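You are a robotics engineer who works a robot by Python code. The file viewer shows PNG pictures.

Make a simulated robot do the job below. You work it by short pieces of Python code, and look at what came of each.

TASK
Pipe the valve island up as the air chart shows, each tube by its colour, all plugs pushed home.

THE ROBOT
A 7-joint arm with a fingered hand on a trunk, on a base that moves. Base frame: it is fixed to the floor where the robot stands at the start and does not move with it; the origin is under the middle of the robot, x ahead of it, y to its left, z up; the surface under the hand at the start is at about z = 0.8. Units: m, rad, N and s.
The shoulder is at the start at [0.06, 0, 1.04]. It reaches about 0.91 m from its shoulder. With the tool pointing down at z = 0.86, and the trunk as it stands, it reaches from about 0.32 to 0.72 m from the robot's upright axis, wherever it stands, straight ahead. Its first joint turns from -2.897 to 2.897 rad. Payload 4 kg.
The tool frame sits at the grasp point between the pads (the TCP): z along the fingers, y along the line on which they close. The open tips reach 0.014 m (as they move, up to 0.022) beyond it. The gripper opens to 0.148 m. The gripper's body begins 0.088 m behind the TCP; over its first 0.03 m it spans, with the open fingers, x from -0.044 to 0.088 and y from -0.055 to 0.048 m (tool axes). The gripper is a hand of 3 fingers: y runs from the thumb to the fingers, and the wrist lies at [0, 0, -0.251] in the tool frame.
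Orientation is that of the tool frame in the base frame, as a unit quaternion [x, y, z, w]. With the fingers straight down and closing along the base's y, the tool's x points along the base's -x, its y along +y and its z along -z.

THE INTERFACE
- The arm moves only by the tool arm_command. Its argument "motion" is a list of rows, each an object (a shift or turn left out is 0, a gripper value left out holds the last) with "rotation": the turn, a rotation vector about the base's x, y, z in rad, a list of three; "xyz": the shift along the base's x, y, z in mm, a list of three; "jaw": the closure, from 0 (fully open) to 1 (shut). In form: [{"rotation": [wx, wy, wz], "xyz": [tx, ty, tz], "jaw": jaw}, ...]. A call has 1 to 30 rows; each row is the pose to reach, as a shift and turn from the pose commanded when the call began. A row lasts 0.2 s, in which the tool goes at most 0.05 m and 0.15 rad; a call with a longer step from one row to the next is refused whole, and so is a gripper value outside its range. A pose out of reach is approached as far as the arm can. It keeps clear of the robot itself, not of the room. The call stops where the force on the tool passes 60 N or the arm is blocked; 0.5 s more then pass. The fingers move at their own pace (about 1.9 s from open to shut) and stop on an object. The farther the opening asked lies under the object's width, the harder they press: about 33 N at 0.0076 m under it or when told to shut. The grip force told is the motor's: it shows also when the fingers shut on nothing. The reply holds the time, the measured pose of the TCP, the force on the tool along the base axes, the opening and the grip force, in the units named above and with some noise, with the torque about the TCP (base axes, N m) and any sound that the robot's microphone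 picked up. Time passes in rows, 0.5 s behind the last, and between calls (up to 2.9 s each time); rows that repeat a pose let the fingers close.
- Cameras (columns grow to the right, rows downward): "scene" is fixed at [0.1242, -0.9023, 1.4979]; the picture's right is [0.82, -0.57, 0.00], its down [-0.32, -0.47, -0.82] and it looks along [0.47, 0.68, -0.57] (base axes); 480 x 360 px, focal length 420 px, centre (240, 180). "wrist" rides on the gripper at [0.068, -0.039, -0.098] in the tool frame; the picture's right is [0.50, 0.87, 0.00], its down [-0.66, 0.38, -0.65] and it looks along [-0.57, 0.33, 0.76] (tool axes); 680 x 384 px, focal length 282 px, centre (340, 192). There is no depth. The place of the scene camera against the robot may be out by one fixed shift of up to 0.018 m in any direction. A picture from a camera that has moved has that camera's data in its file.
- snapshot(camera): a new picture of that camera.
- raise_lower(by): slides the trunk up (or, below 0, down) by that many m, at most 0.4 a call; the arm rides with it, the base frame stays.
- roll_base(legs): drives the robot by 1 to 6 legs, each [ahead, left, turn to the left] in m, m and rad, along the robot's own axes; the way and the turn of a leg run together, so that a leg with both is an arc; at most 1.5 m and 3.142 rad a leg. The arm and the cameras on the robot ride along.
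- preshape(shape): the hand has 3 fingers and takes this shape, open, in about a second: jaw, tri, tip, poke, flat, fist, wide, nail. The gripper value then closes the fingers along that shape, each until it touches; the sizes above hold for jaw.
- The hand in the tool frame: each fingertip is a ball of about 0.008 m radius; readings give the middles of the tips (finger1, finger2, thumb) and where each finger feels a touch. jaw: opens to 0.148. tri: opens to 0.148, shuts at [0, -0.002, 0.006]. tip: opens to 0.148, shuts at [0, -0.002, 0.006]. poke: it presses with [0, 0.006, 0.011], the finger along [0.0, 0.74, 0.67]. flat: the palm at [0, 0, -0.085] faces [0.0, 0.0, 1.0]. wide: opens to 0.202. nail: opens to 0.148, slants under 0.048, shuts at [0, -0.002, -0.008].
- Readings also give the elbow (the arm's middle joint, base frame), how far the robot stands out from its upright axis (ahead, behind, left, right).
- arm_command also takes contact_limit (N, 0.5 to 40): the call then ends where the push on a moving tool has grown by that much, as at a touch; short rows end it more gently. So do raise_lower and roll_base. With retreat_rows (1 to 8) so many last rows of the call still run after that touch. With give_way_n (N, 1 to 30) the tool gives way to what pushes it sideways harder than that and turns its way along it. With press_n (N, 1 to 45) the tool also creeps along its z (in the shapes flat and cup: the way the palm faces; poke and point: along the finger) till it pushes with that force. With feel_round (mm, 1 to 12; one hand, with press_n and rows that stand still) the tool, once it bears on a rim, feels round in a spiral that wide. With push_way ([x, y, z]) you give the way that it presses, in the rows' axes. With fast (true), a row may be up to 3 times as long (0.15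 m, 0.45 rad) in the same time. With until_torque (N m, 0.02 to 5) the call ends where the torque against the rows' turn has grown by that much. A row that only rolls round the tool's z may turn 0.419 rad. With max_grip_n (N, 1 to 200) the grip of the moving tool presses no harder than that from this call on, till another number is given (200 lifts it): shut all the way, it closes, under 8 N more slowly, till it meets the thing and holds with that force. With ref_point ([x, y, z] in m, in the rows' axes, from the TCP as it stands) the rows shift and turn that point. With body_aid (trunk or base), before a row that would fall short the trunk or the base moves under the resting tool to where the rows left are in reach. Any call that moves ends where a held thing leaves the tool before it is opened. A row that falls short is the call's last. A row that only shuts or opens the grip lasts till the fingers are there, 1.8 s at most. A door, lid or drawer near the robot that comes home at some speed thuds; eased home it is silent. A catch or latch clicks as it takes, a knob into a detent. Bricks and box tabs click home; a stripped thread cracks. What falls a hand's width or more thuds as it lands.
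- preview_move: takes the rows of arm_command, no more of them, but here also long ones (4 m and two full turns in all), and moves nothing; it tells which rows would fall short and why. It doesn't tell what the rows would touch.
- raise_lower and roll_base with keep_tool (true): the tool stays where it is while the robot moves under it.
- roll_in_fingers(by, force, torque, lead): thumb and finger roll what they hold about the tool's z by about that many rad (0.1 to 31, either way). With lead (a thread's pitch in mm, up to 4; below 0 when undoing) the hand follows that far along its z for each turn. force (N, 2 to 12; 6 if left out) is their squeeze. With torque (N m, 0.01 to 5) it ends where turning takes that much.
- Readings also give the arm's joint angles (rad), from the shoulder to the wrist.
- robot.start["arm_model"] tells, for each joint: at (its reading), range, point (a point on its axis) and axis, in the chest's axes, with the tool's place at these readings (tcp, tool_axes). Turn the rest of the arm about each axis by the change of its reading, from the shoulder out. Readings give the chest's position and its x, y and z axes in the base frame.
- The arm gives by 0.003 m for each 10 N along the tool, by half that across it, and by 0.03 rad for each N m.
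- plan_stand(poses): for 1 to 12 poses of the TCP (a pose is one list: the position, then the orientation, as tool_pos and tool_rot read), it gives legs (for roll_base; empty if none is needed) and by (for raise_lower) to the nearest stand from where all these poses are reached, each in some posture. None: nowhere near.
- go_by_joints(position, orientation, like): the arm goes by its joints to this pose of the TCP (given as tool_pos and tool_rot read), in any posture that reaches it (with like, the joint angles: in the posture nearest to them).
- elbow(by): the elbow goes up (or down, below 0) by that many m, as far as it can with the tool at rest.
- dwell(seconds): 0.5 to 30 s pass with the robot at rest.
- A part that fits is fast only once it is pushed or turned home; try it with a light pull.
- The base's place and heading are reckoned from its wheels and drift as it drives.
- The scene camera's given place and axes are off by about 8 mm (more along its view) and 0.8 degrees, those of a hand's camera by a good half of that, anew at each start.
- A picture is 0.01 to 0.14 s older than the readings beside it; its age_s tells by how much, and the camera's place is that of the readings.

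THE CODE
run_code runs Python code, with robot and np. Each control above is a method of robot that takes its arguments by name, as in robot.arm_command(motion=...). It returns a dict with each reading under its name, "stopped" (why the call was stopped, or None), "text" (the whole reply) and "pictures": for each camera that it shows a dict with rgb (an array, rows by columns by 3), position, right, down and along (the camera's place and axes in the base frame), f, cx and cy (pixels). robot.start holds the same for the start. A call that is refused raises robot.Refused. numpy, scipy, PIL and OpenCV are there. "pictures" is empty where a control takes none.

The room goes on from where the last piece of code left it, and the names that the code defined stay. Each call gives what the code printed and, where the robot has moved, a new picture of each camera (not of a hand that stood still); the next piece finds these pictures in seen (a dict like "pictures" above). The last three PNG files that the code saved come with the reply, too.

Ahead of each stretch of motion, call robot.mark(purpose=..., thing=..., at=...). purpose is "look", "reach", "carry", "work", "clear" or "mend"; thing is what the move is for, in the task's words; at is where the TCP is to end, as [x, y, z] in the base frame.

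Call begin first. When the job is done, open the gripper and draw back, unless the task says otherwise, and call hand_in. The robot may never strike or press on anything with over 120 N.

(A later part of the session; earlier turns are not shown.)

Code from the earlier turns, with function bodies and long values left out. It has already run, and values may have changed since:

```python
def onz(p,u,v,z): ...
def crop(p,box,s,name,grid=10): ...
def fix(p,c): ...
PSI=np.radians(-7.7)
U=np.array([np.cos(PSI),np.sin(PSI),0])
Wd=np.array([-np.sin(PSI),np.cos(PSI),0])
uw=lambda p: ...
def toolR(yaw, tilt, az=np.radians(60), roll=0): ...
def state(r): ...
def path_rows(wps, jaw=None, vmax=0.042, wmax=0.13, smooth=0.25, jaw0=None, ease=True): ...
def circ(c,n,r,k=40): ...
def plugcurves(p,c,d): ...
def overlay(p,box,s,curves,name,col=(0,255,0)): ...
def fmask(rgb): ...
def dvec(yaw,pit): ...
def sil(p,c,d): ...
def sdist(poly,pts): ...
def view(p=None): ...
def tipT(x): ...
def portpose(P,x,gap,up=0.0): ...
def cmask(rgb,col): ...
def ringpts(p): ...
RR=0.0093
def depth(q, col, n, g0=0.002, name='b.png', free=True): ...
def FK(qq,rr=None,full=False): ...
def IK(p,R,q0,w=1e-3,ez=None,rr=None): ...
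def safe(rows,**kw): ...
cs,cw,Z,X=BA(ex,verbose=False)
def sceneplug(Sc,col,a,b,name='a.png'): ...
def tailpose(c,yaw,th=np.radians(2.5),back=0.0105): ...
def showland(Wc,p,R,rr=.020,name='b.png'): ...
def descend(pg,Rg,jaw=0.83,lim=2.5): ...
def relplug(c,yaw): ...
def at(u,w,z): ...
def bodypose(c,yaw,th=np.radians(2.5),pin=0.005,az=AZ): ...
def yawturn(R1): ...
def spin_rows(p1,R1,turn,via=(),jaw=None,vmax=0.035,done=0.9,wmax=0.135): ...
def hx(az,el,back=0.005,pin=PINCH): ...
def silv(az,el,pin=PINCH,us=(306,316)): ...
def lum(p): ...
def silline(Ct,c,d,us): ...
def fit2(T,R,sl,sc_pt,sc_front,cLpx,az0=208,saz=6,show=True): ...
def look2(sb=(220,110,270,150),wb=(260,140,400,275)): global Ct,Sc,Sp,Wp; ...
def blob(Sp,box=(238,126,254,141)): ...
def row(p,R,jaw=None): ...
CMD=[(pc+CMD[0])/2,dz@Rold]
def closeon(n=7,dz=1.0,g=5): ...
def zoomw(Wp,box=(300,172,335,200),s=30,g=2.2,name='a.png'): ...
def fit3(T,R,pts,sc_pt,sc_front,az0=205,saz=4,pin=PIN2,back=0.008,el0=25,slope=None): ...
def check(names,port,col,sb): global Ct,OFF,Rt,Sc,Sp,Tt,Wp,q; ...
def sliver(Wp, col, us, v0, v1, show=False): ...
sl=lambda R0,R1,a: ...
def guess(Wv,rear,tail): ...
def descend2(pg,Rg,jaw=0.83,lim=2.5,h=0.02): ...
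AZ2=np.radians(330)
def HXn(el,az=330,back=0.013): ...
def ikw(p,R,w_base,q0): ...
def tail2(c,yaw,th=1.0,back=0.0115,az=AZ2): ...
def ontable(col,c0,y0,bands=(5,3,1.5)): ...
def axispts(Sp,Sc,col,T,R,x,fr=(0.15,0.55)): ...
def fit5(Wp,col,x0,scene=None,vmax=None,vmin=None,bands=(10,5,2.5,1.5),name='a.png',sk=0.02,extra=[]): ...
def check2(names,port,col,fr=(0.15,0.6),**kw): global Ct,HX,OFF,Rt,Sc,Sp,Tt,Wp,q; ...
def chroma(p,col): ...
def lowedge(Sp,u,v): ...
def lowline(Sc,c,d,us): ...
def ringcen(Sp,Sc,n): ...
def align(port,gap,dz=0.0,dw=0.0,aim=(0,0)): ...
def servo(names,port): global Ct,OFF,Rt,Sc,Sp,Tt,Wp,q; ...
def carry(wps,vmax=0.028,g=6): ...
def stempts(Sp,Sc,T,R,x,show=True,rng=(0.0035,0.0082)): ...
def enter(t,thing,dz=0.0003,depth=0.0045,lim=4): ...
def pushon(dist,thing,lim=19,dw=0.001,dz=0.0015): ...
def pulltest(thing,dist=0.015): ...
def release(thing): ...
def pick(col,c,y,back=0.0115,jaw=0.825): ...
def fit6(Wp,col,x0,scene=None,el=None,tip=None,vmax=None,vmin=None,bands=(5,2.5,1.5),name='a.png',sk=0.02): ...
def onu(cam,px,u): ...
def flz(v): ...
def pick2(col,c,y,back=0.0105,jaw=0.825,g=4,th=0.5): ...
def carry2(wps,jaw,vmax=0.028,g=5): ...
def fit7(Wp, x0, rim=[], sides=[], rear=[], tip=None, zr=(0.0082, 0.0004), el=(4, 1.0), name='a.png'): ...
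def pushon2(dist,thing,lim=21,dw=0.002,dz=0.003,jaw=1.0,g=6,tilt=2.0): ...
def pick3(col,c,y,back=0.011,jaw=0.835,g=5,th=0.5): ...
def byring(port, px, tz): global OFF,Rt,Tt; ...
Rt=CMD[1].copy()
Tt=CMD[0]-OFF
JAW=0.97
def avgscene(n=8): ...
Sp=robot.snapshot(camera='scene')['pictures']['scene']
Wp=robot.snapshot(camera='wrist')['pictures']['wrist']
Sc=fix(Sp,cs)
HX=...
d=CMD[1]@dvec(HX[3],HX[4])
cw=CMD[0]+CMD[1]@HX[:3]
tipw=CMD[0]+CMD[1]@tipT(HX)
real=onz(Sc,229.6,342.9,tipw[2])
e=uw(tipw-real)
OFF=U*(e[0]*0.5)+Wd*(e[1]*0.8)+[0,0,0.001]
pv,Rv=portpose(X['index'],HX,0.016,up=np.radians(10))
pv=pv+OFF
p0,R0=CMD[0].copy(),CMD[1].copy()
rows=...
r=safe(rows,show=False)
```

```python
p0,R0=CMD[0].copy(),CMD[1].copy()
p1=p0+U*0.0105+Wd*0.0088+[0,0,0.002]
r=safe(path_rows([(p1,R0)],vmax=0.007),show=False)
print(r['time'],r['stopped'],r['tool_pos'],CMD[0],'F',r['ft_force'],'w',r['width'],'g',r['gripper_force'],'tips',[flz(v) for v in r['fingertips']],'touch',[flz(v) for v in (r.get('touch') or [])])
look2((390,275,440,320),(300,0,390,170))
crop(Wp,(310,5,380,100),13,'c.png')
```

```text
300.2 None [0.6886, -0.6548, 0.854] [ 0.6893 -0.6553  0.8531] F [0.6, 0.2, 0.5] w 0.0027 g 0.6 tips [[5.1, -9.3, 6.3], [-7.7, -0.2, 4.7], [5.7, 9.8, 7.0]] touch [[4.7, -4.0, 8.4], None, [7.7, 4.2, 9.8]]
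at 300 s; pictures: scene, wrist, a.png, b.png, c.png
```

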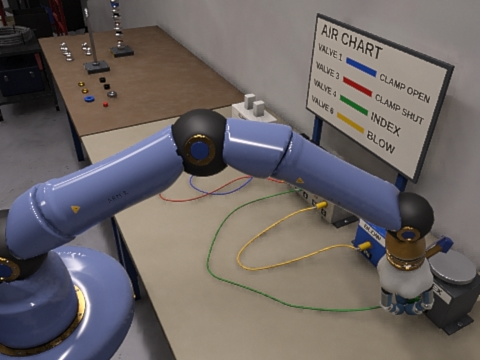

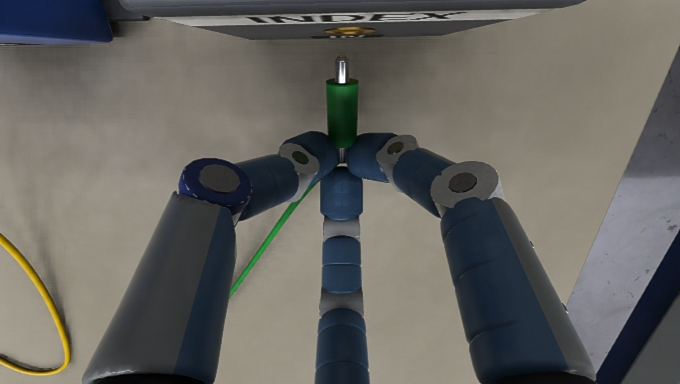

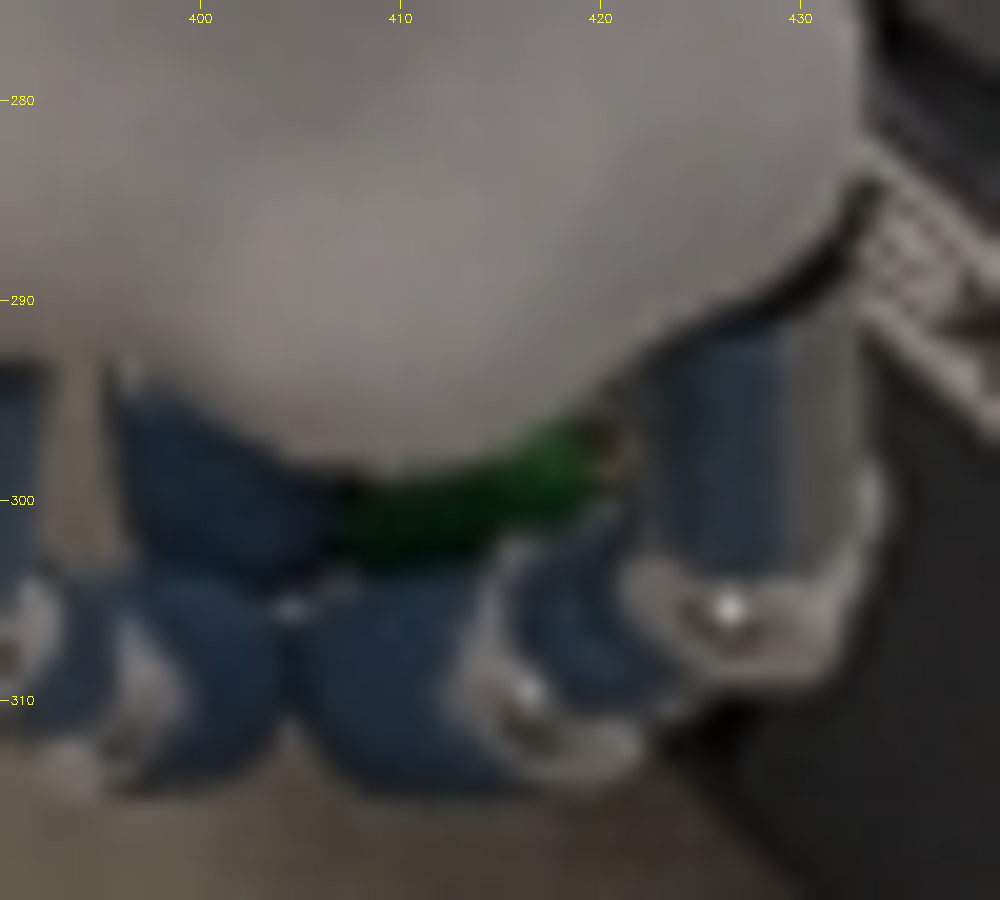

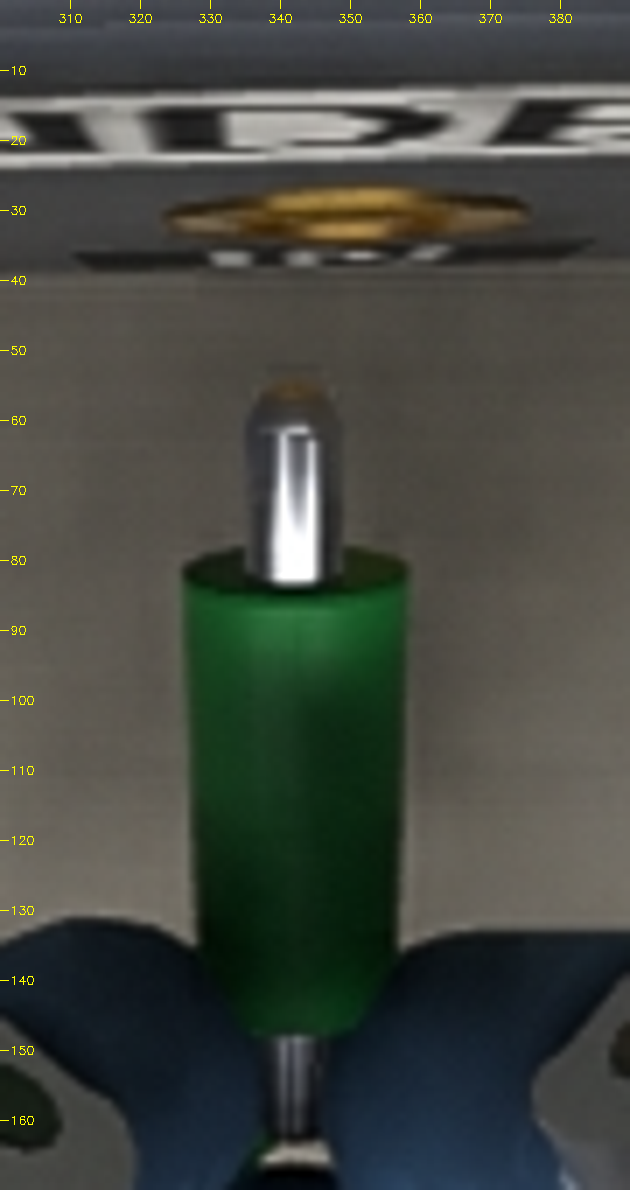

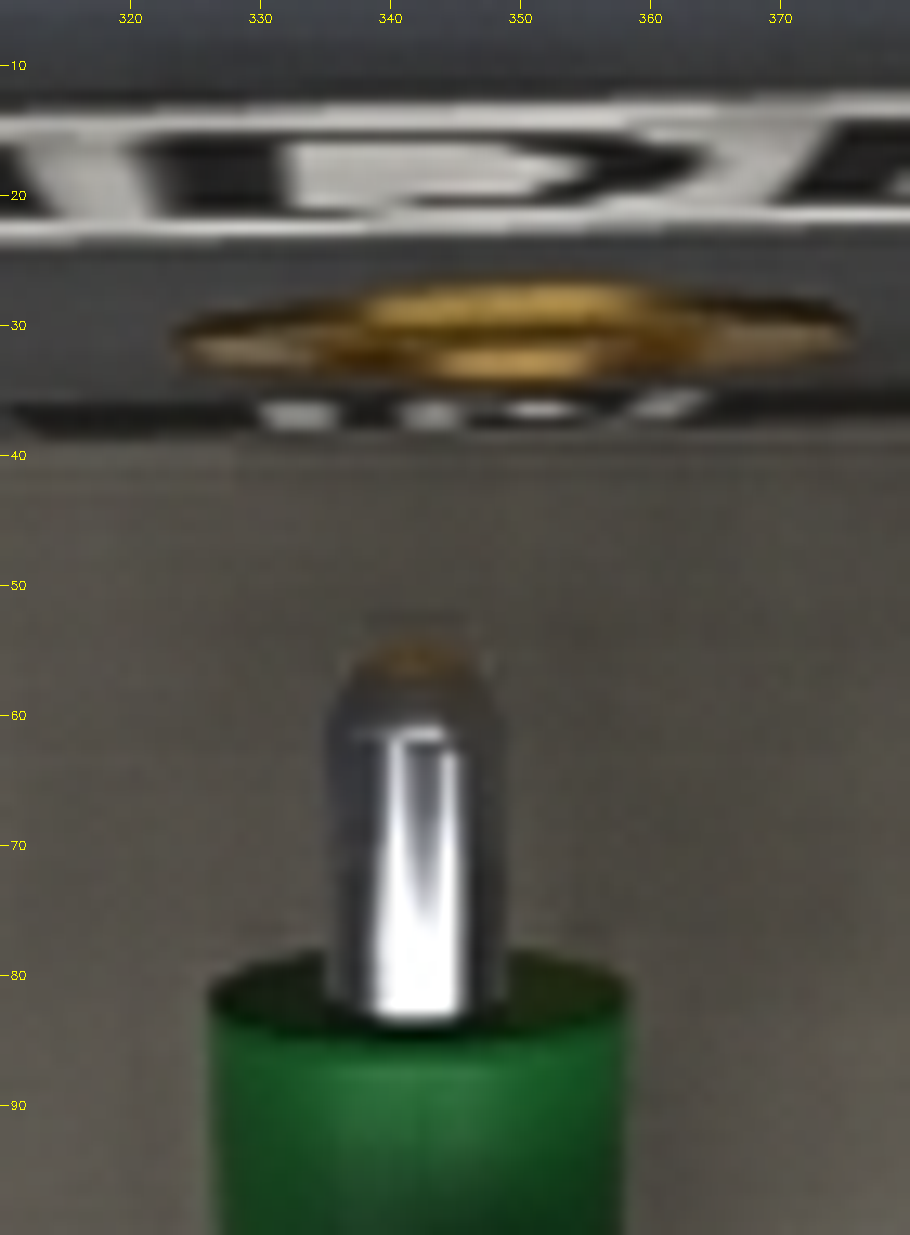

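```python
HX=fit7(Wp,HX,rim=[(326,81.8),(358.5,81.5),(333,84.3),(342,85.3),(351,84.4),(334,78.2),(351,78.2)],sides=[(326.8,100),(327.5,120),(328,135),(358,100),(357.4,120),(356.8,135)],rear=[(342,148),(335,147.4),(349,147.4)],tip=np.array([342,54]),zr=(0.0098,0.0004),el=(7.5,1),name='c.png')
print('by the joints: tip z',(CMD[0]+CMD[1]@tipT(HX))[2])
byring('index',(349.5,30.6),-0.0013)
Sa=avgscene(); d=Rt@dvec(HX[3],HX[4]); cw=Tt+Rt@HX[:3]
Sb=dict(Sa); Sb['rgb']=np.clip((Sa['f32']/255)**0.6*380,0,255).astype(np.uint8)
overlay(fix(Sb,cs),(402,288,428,310),40,plugcurves(Sc,cw,d)+[circ(X['index'],U,RR)],'b.png')
S=sil(Sc,cw,d); 
for x_ in range(413,421):
    col=Sa['f32'][291:305,x_]; b=col[:,1]-(col[:,0]+col[:,2])/2
    ys=np.linspace(288,308,2001); ins=sdist(S,np.c_[np.full_like(ys,x_+0.5),ys])<0
    print(x_+0.5,'model',np.round(ys[ins][[0,-1]],2) if ins.any() else None,'g',np.round(b).astype(int).tolist(),'L',np.round(col.mean(1)).astype(int).tolist())
```

```text
rear [10.9, -0.4, 9.7] tip [44.6, 0.0, 14.3] az,el [329.3   7.8] k 1.029 cost 3.7
by the joints: tip z 0.851639071364945
tip-port [-9.   2.6 -1.3] dir [0.99  0.009 0.142] OFF [ 7.7 12.1  2.2] ring ends [323.5  30.5] [375.6  30.4] width 52.1
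413.5 model [297.44 305.8 ] g [-1, -1, -1, -1, 0, 1, 4, 11, 17, 19, 15, 9, 3, 0] L [127, 122, 117, 110, 107, 106, 100, 45, 16, 15, 12, 11, 34, 54]
414.5 model [296.83 305.18] g [-1, -1, -1, -1, 0, 2, 7, 15, 20, 19, 13, 6, 1, -1] L [124, 119, 114, 109, 106, 102, 84, 37, 16, 15, 17, 38, 59, 86]
415.5 model [296.4  304.56] g [-1, -1, -1, -1, 1, 6, 13, 20, 23, 20, 11, 3, 0, -2] L [119, 115, 110, 108, 105, 100, 74, 35, 22, 17, 38, 83, 80, 63]
416.5 model [296.67 303.94] g [-1, -1, -1, -1, 2, 10, 21, 27, 27, 20, 10, 3, -1, -1] L [116, 113, 110, 108, 104, 82, 52, 30, 23, 20, 38, 72, 56, 41]
417.5 model [297.28 303.32] g [-1, -1, -1, 0, 4, 14, 25, 30, 27, 18, 9, 2, -1, -1] L [113, 110, 109, 107, 100, 60, 43, 36, 23, 18, 34, 53, 42, 39]
418.5 model [298.31 302.7 ] g [-1, -1, -1, 0, 4, 12, 22, 26, 22, 14, 7, 1, 0, -1] L [109, 108, 108, 102, 75, 39, 37, 34, 23, 27, 42, 46, 41, 41]
419.5 model [300.21 301.92] g [-1, -1, -1, 0, 2, 7, 12, 15, 13, 8, 3, 1, 0, -1] L [108, 108, 104, 85, 61, 31, 32, 43, 32, 49, 53, 42, 37, 36]
420.5 model None g [-1, 0, 0, 0, 1, 2, 4, 6, 5, 3, 1, 0, -1, -1] L [108, 106, 86, 51, 54, 37, 41, 58, 42, 62, 46, 36, 43, 48]
at 300 s; pictures: c.png, a.png, b.png
```

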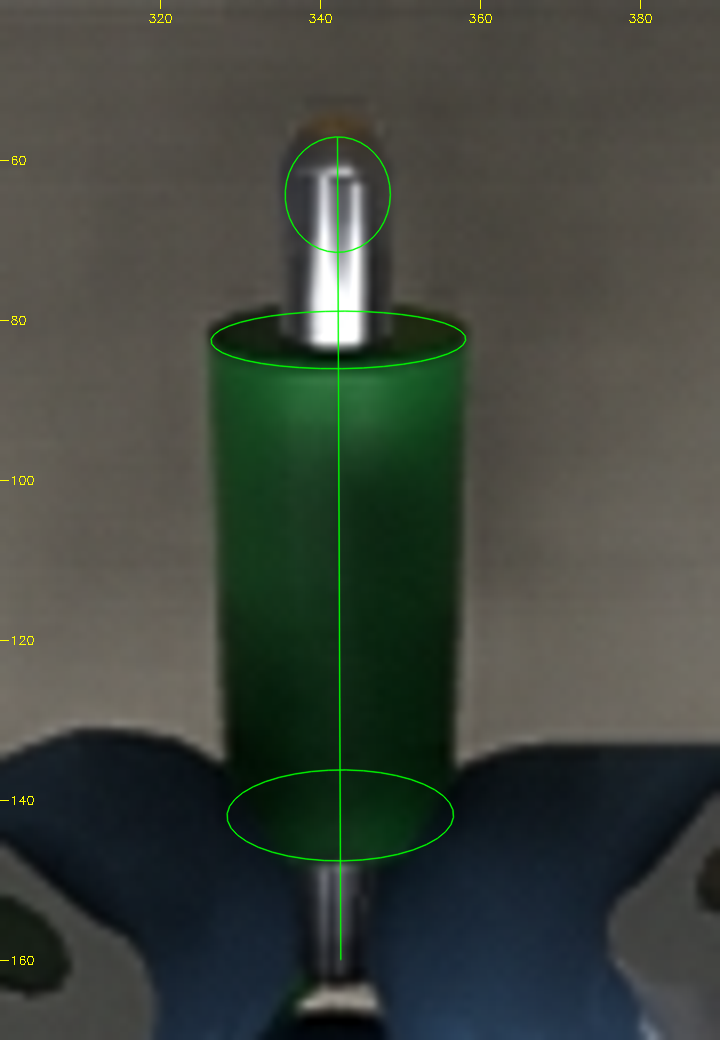

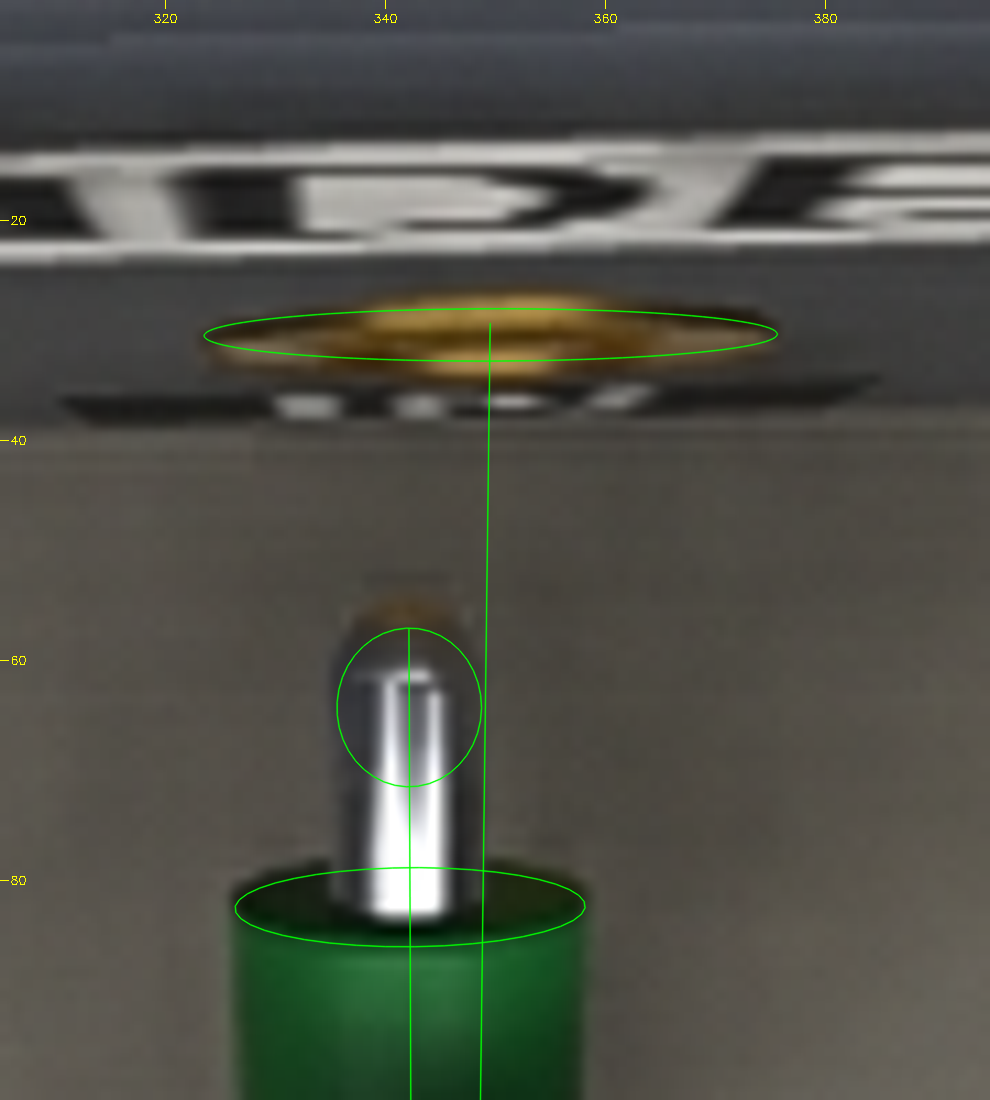

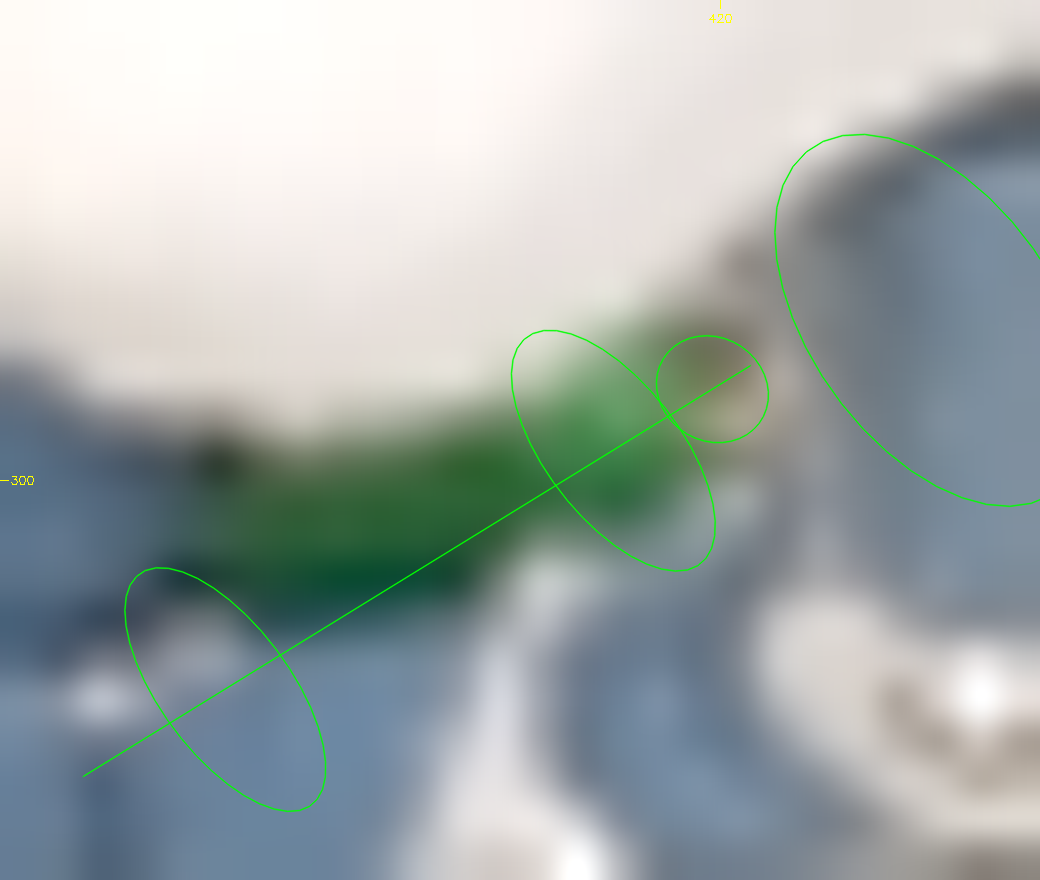

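```python
byring('index',(349.5,30.6),-0.0006)
pa,R1=align('index',0.0035,dz=0.0007,aim=(0,5))
p1=pa+U*0.0065
robot.mark(purpose='work',thing='push green plug into the index port',at=[float(v) for v in p1])
rows=path_rows([(pa,R1)],vmax=0.003,ease=False)
rows+=[row(pa+U*s,R1) for s in (0.0013,0.0026,0.0039,0.0052,0.0065)]
r=safe(rows,contact_limit=3,show=False); print(r['time'],r['stopped'],r['gripper_force'],np.round(uw(np.array(r['ft_force'])),1),'got',np.round(uw(np.array(r['tool_pos'])-pa)*1000,1),[flz(v) for v in (r.get('touch') or [])])
Wp=robot.snapshot(camera='wrist')['pictures']['wrist']; Sp=robot.snapshot(camera='scene')['pictures']['scene']
crop(Wp,(285,25,395,205),6,'b.png'); crop(Sp,(400,282,440,314),25,'c.png')
```

```text
tip-port [-9.   2.6 -0.6] dir [0.99  0.009 0.142] OFF [ 7.7 12.   1.5] ring ends [323.7  30.5] [375.5  30.4] width 51.8
302.6 stopped in row 8: the force on the tool changed by as much as was asked; the commanded pose now lies on the row's line, as far along as the tool got 0.4 [-1.8  0.9 -1. ] got [ 4.  -1.8 -1.3] [[4.6, -3.5, 9.8], None, [8.5, 4.3, 9.3]]
at 303 s; pictures: scene, wrist, a.png, b.png, c.png
```

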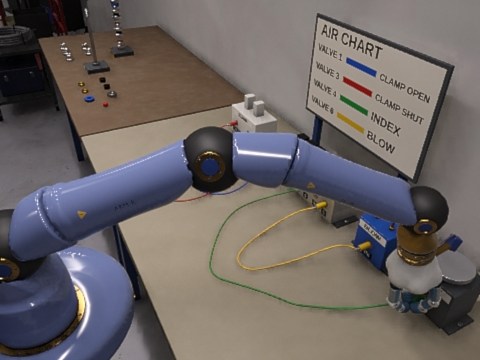

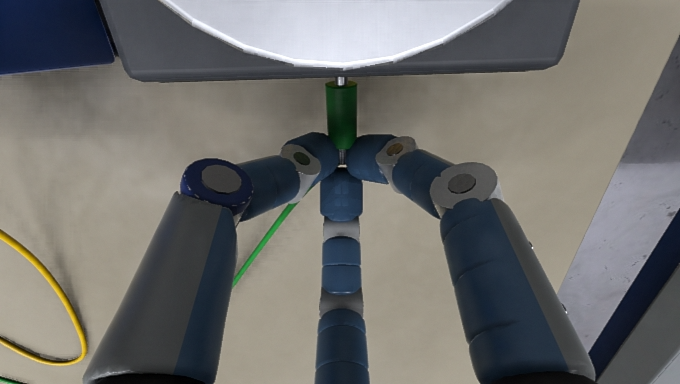

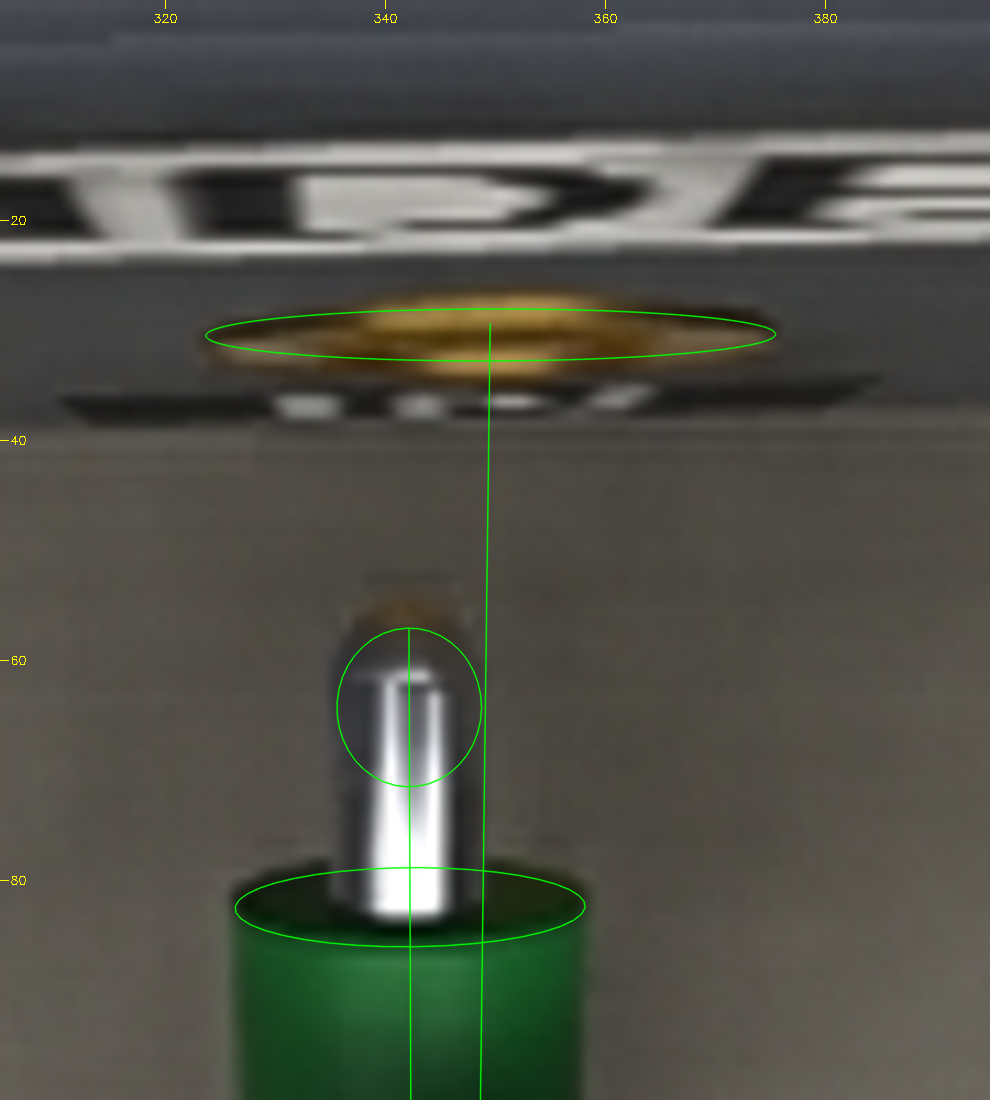

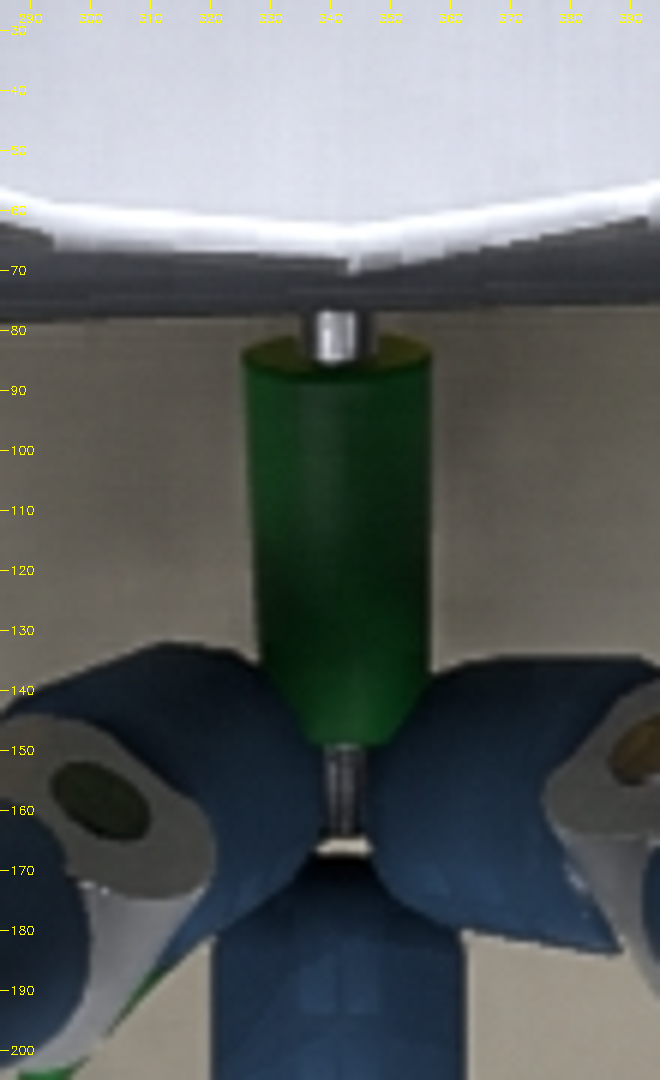

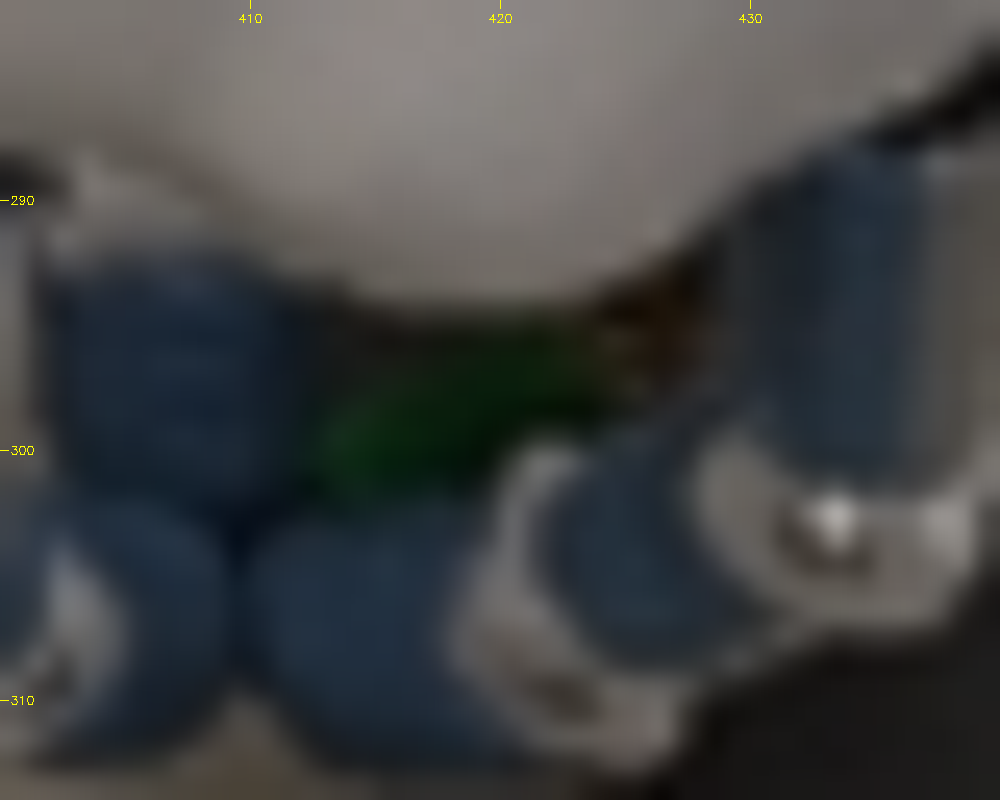

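```python
r=pushon2(0.0175,'push green plug home in the index port',lim=19,dw=0.0022,dz=0.0018)
```

```text
304.3 None | heard snap | F uwz [-18.4   2.    1.4] grip 4.6 [[0.7, -5.0, 9.1], [-2.1, -0.4, 6.9], [6.1, 3.6, 8.0]]
at 304 s; pictures: scene, wrist, b.png
```

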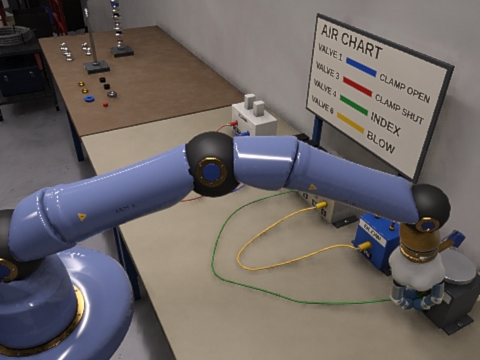

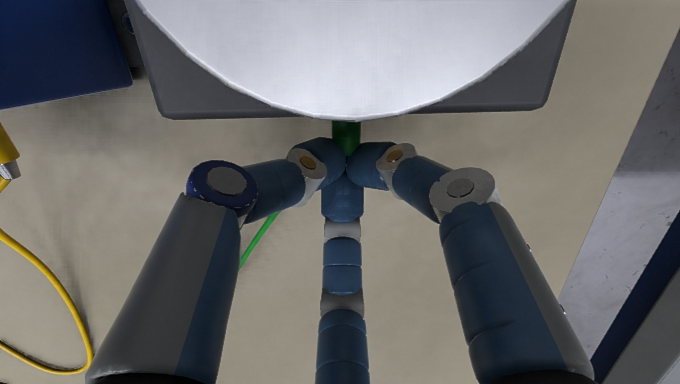

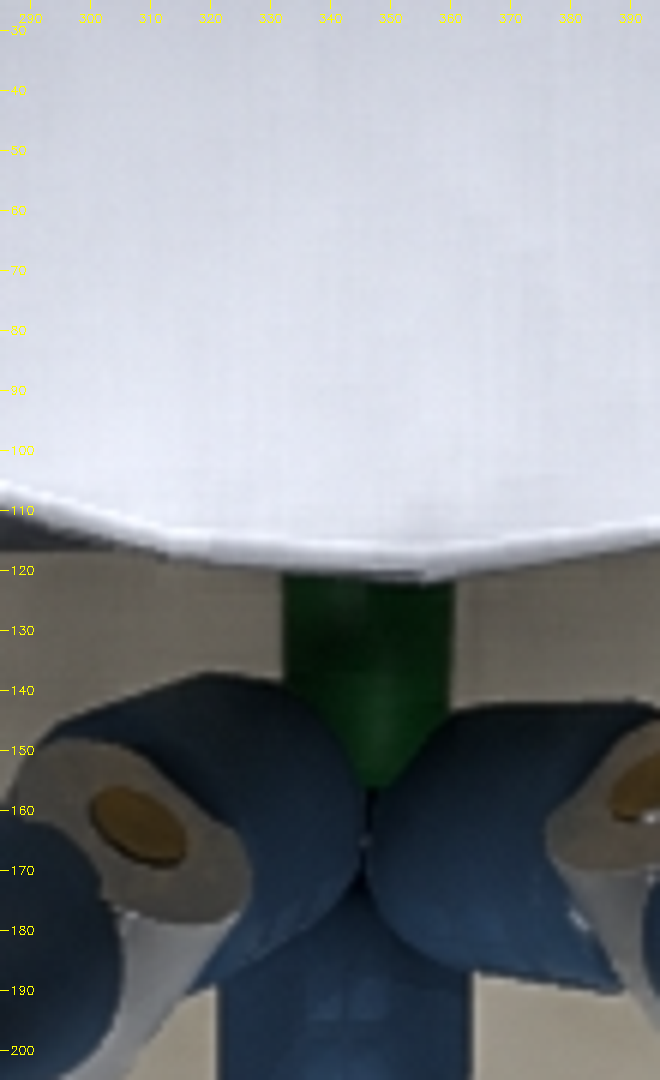

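```python
r=pulltest('green plug in the index port',dist=0.0135)
```

```text
305.3 None | heard None | F uwz [ 4.3 -1.3  2.1] grip 5.2
at 305 s; pictures: scene, wrist, b.png
```

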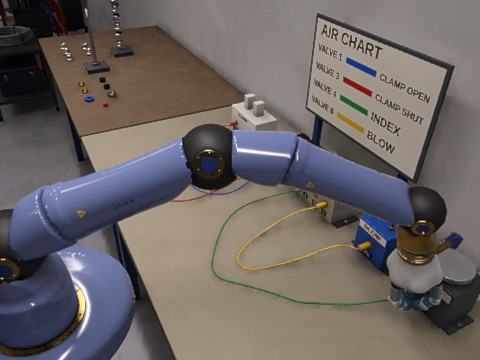

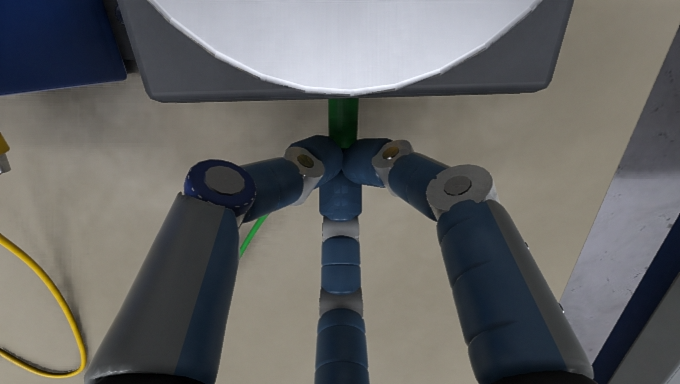

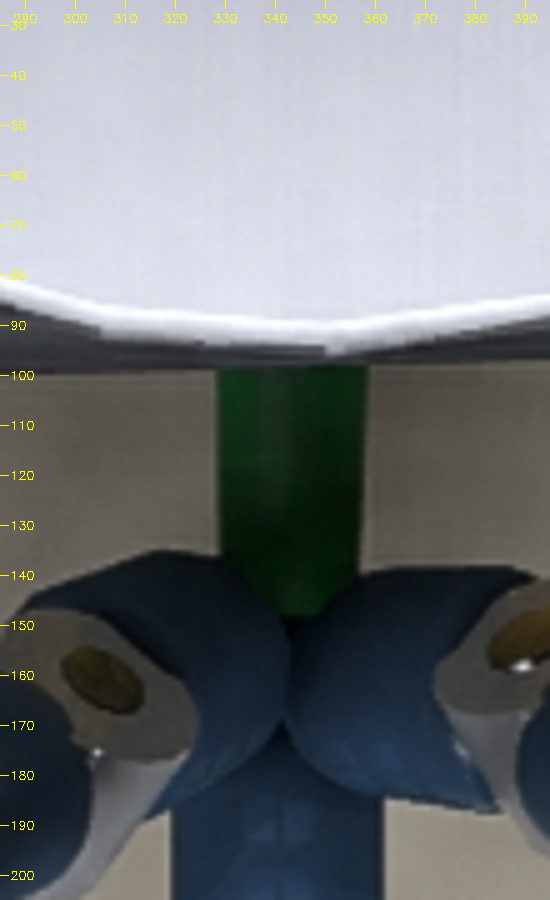

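```python
p0,R0=CMD[0].copy(),CMD[1].copy()
pe=at(0.50,-0.52,0.96)
robot.mark(purpose='clear',thing='green plug in the index port',at=[float(v) for v in pe])
r=safe([row(p0+U*0.001,R0,0.9),row(p0+[0,0,0.006],R0,0.84),row(p0+[0,0,0.02]-U*0.006,R0,0.8),row(p0+[0,0,0.028]-U*0.022,R0,0.78)],show=False); print(r['stopped'],r['ft_force'])
Wq=robot.snapshot(camera='wrist')['pictures']['wrist']; crop(Wq,(290,0,400,120),8,'b.png')
Re=toolR(PSI,np.radians(8),AZ2)
r=safe(path_rows([(pe,Re)],jaw=0.0,jaw0=0.78,vmax=0.036),show=False); print(r['time'],r['stopped'],r['ft_force'],r['width'],r['tool_pos'])
Sa=avgscene(6); crop(Sa,(215,100,365,235),8,'a.png'); crop(Sa,(340,205,470,335),8,'c.png')
```

```text
None [-0.4, 0.1, 0.6]
309.1 None [0.0, 0.1, 0.3] 0.1314 [0.4279, -0.5818, 0.961]
at 309 s; pictures: scene, wrist, b.png, a.png, c.png
```

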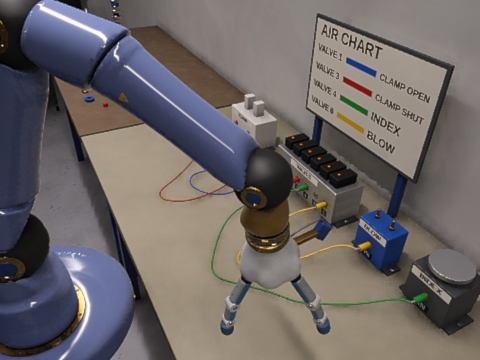

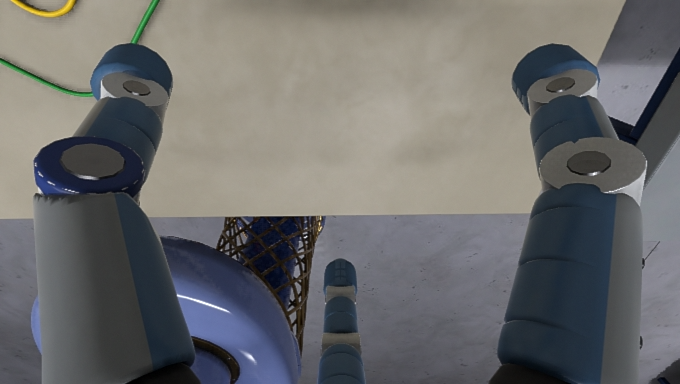

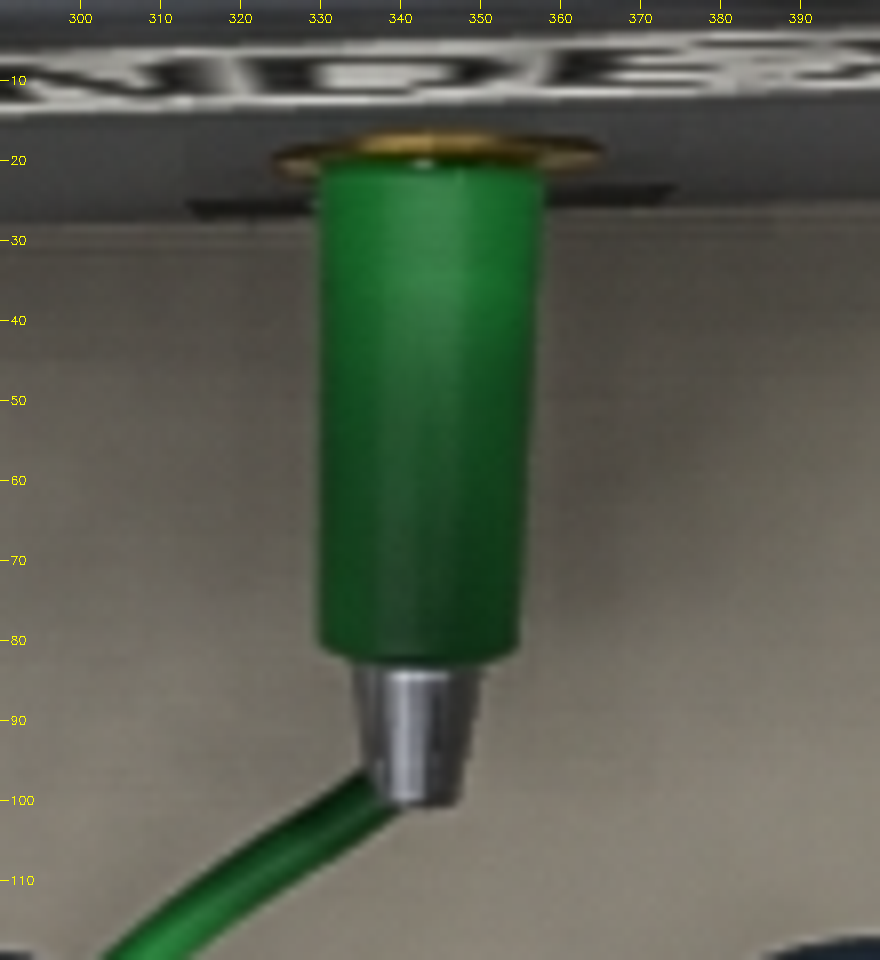

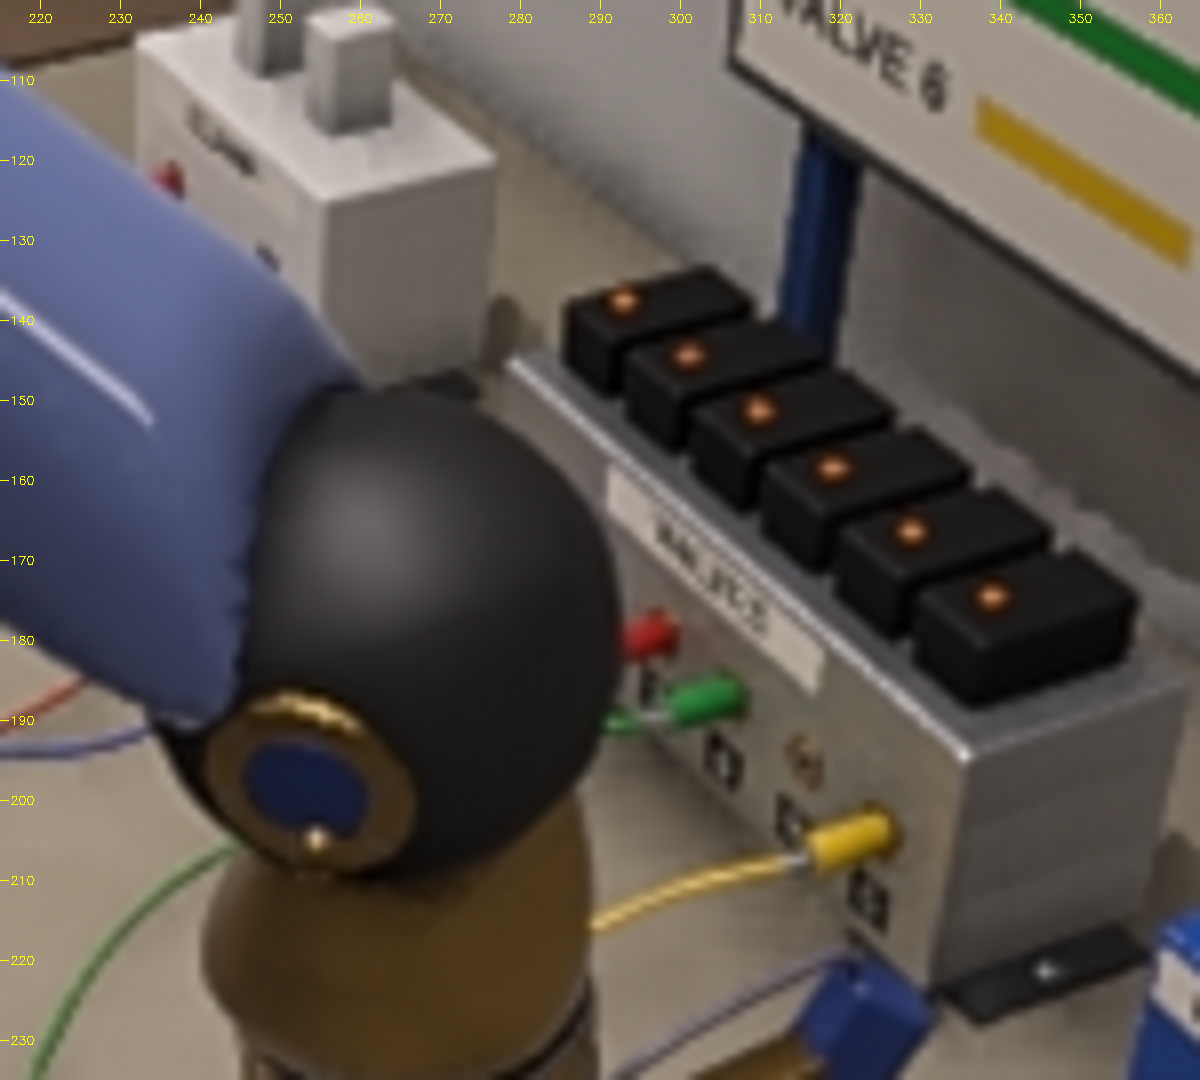

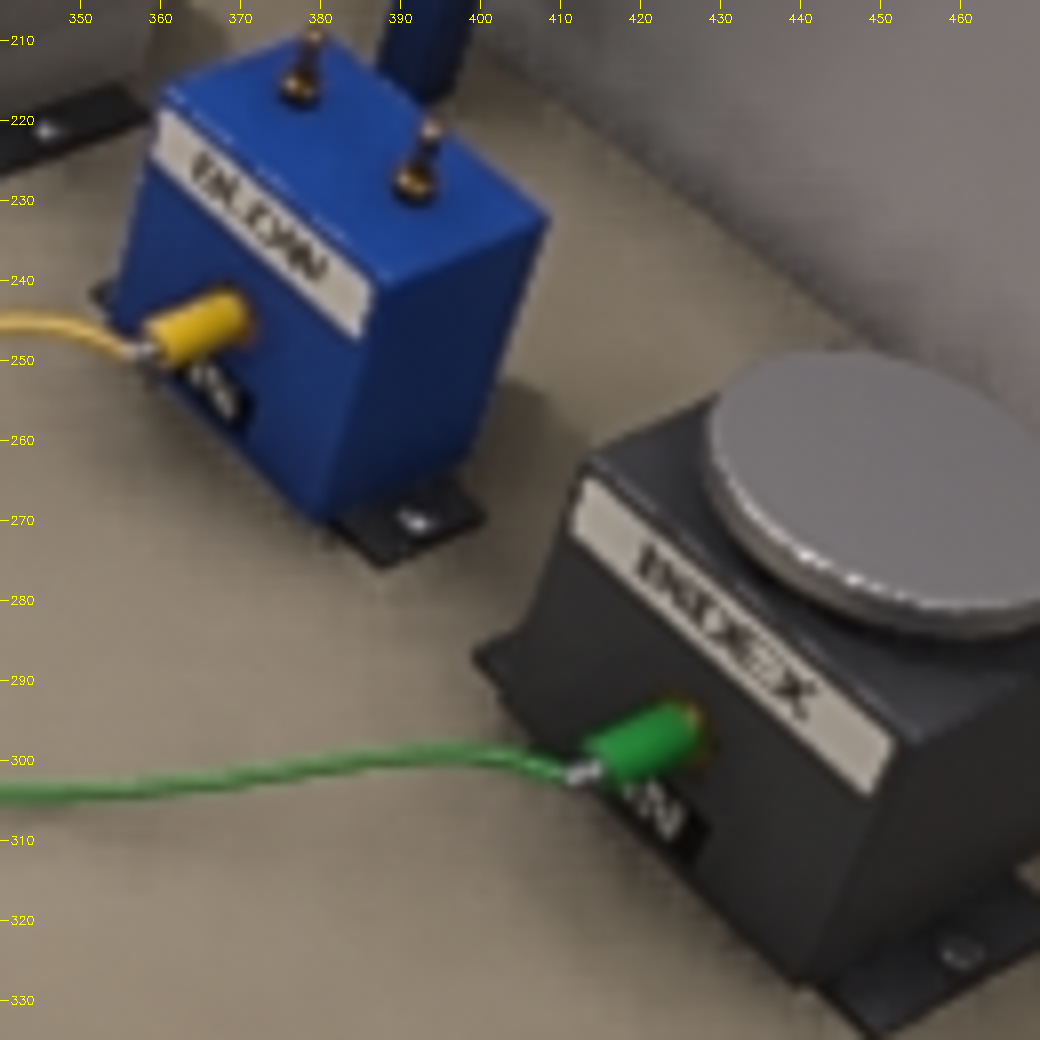

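Request:
hand_in()

```text
Handed in.
```

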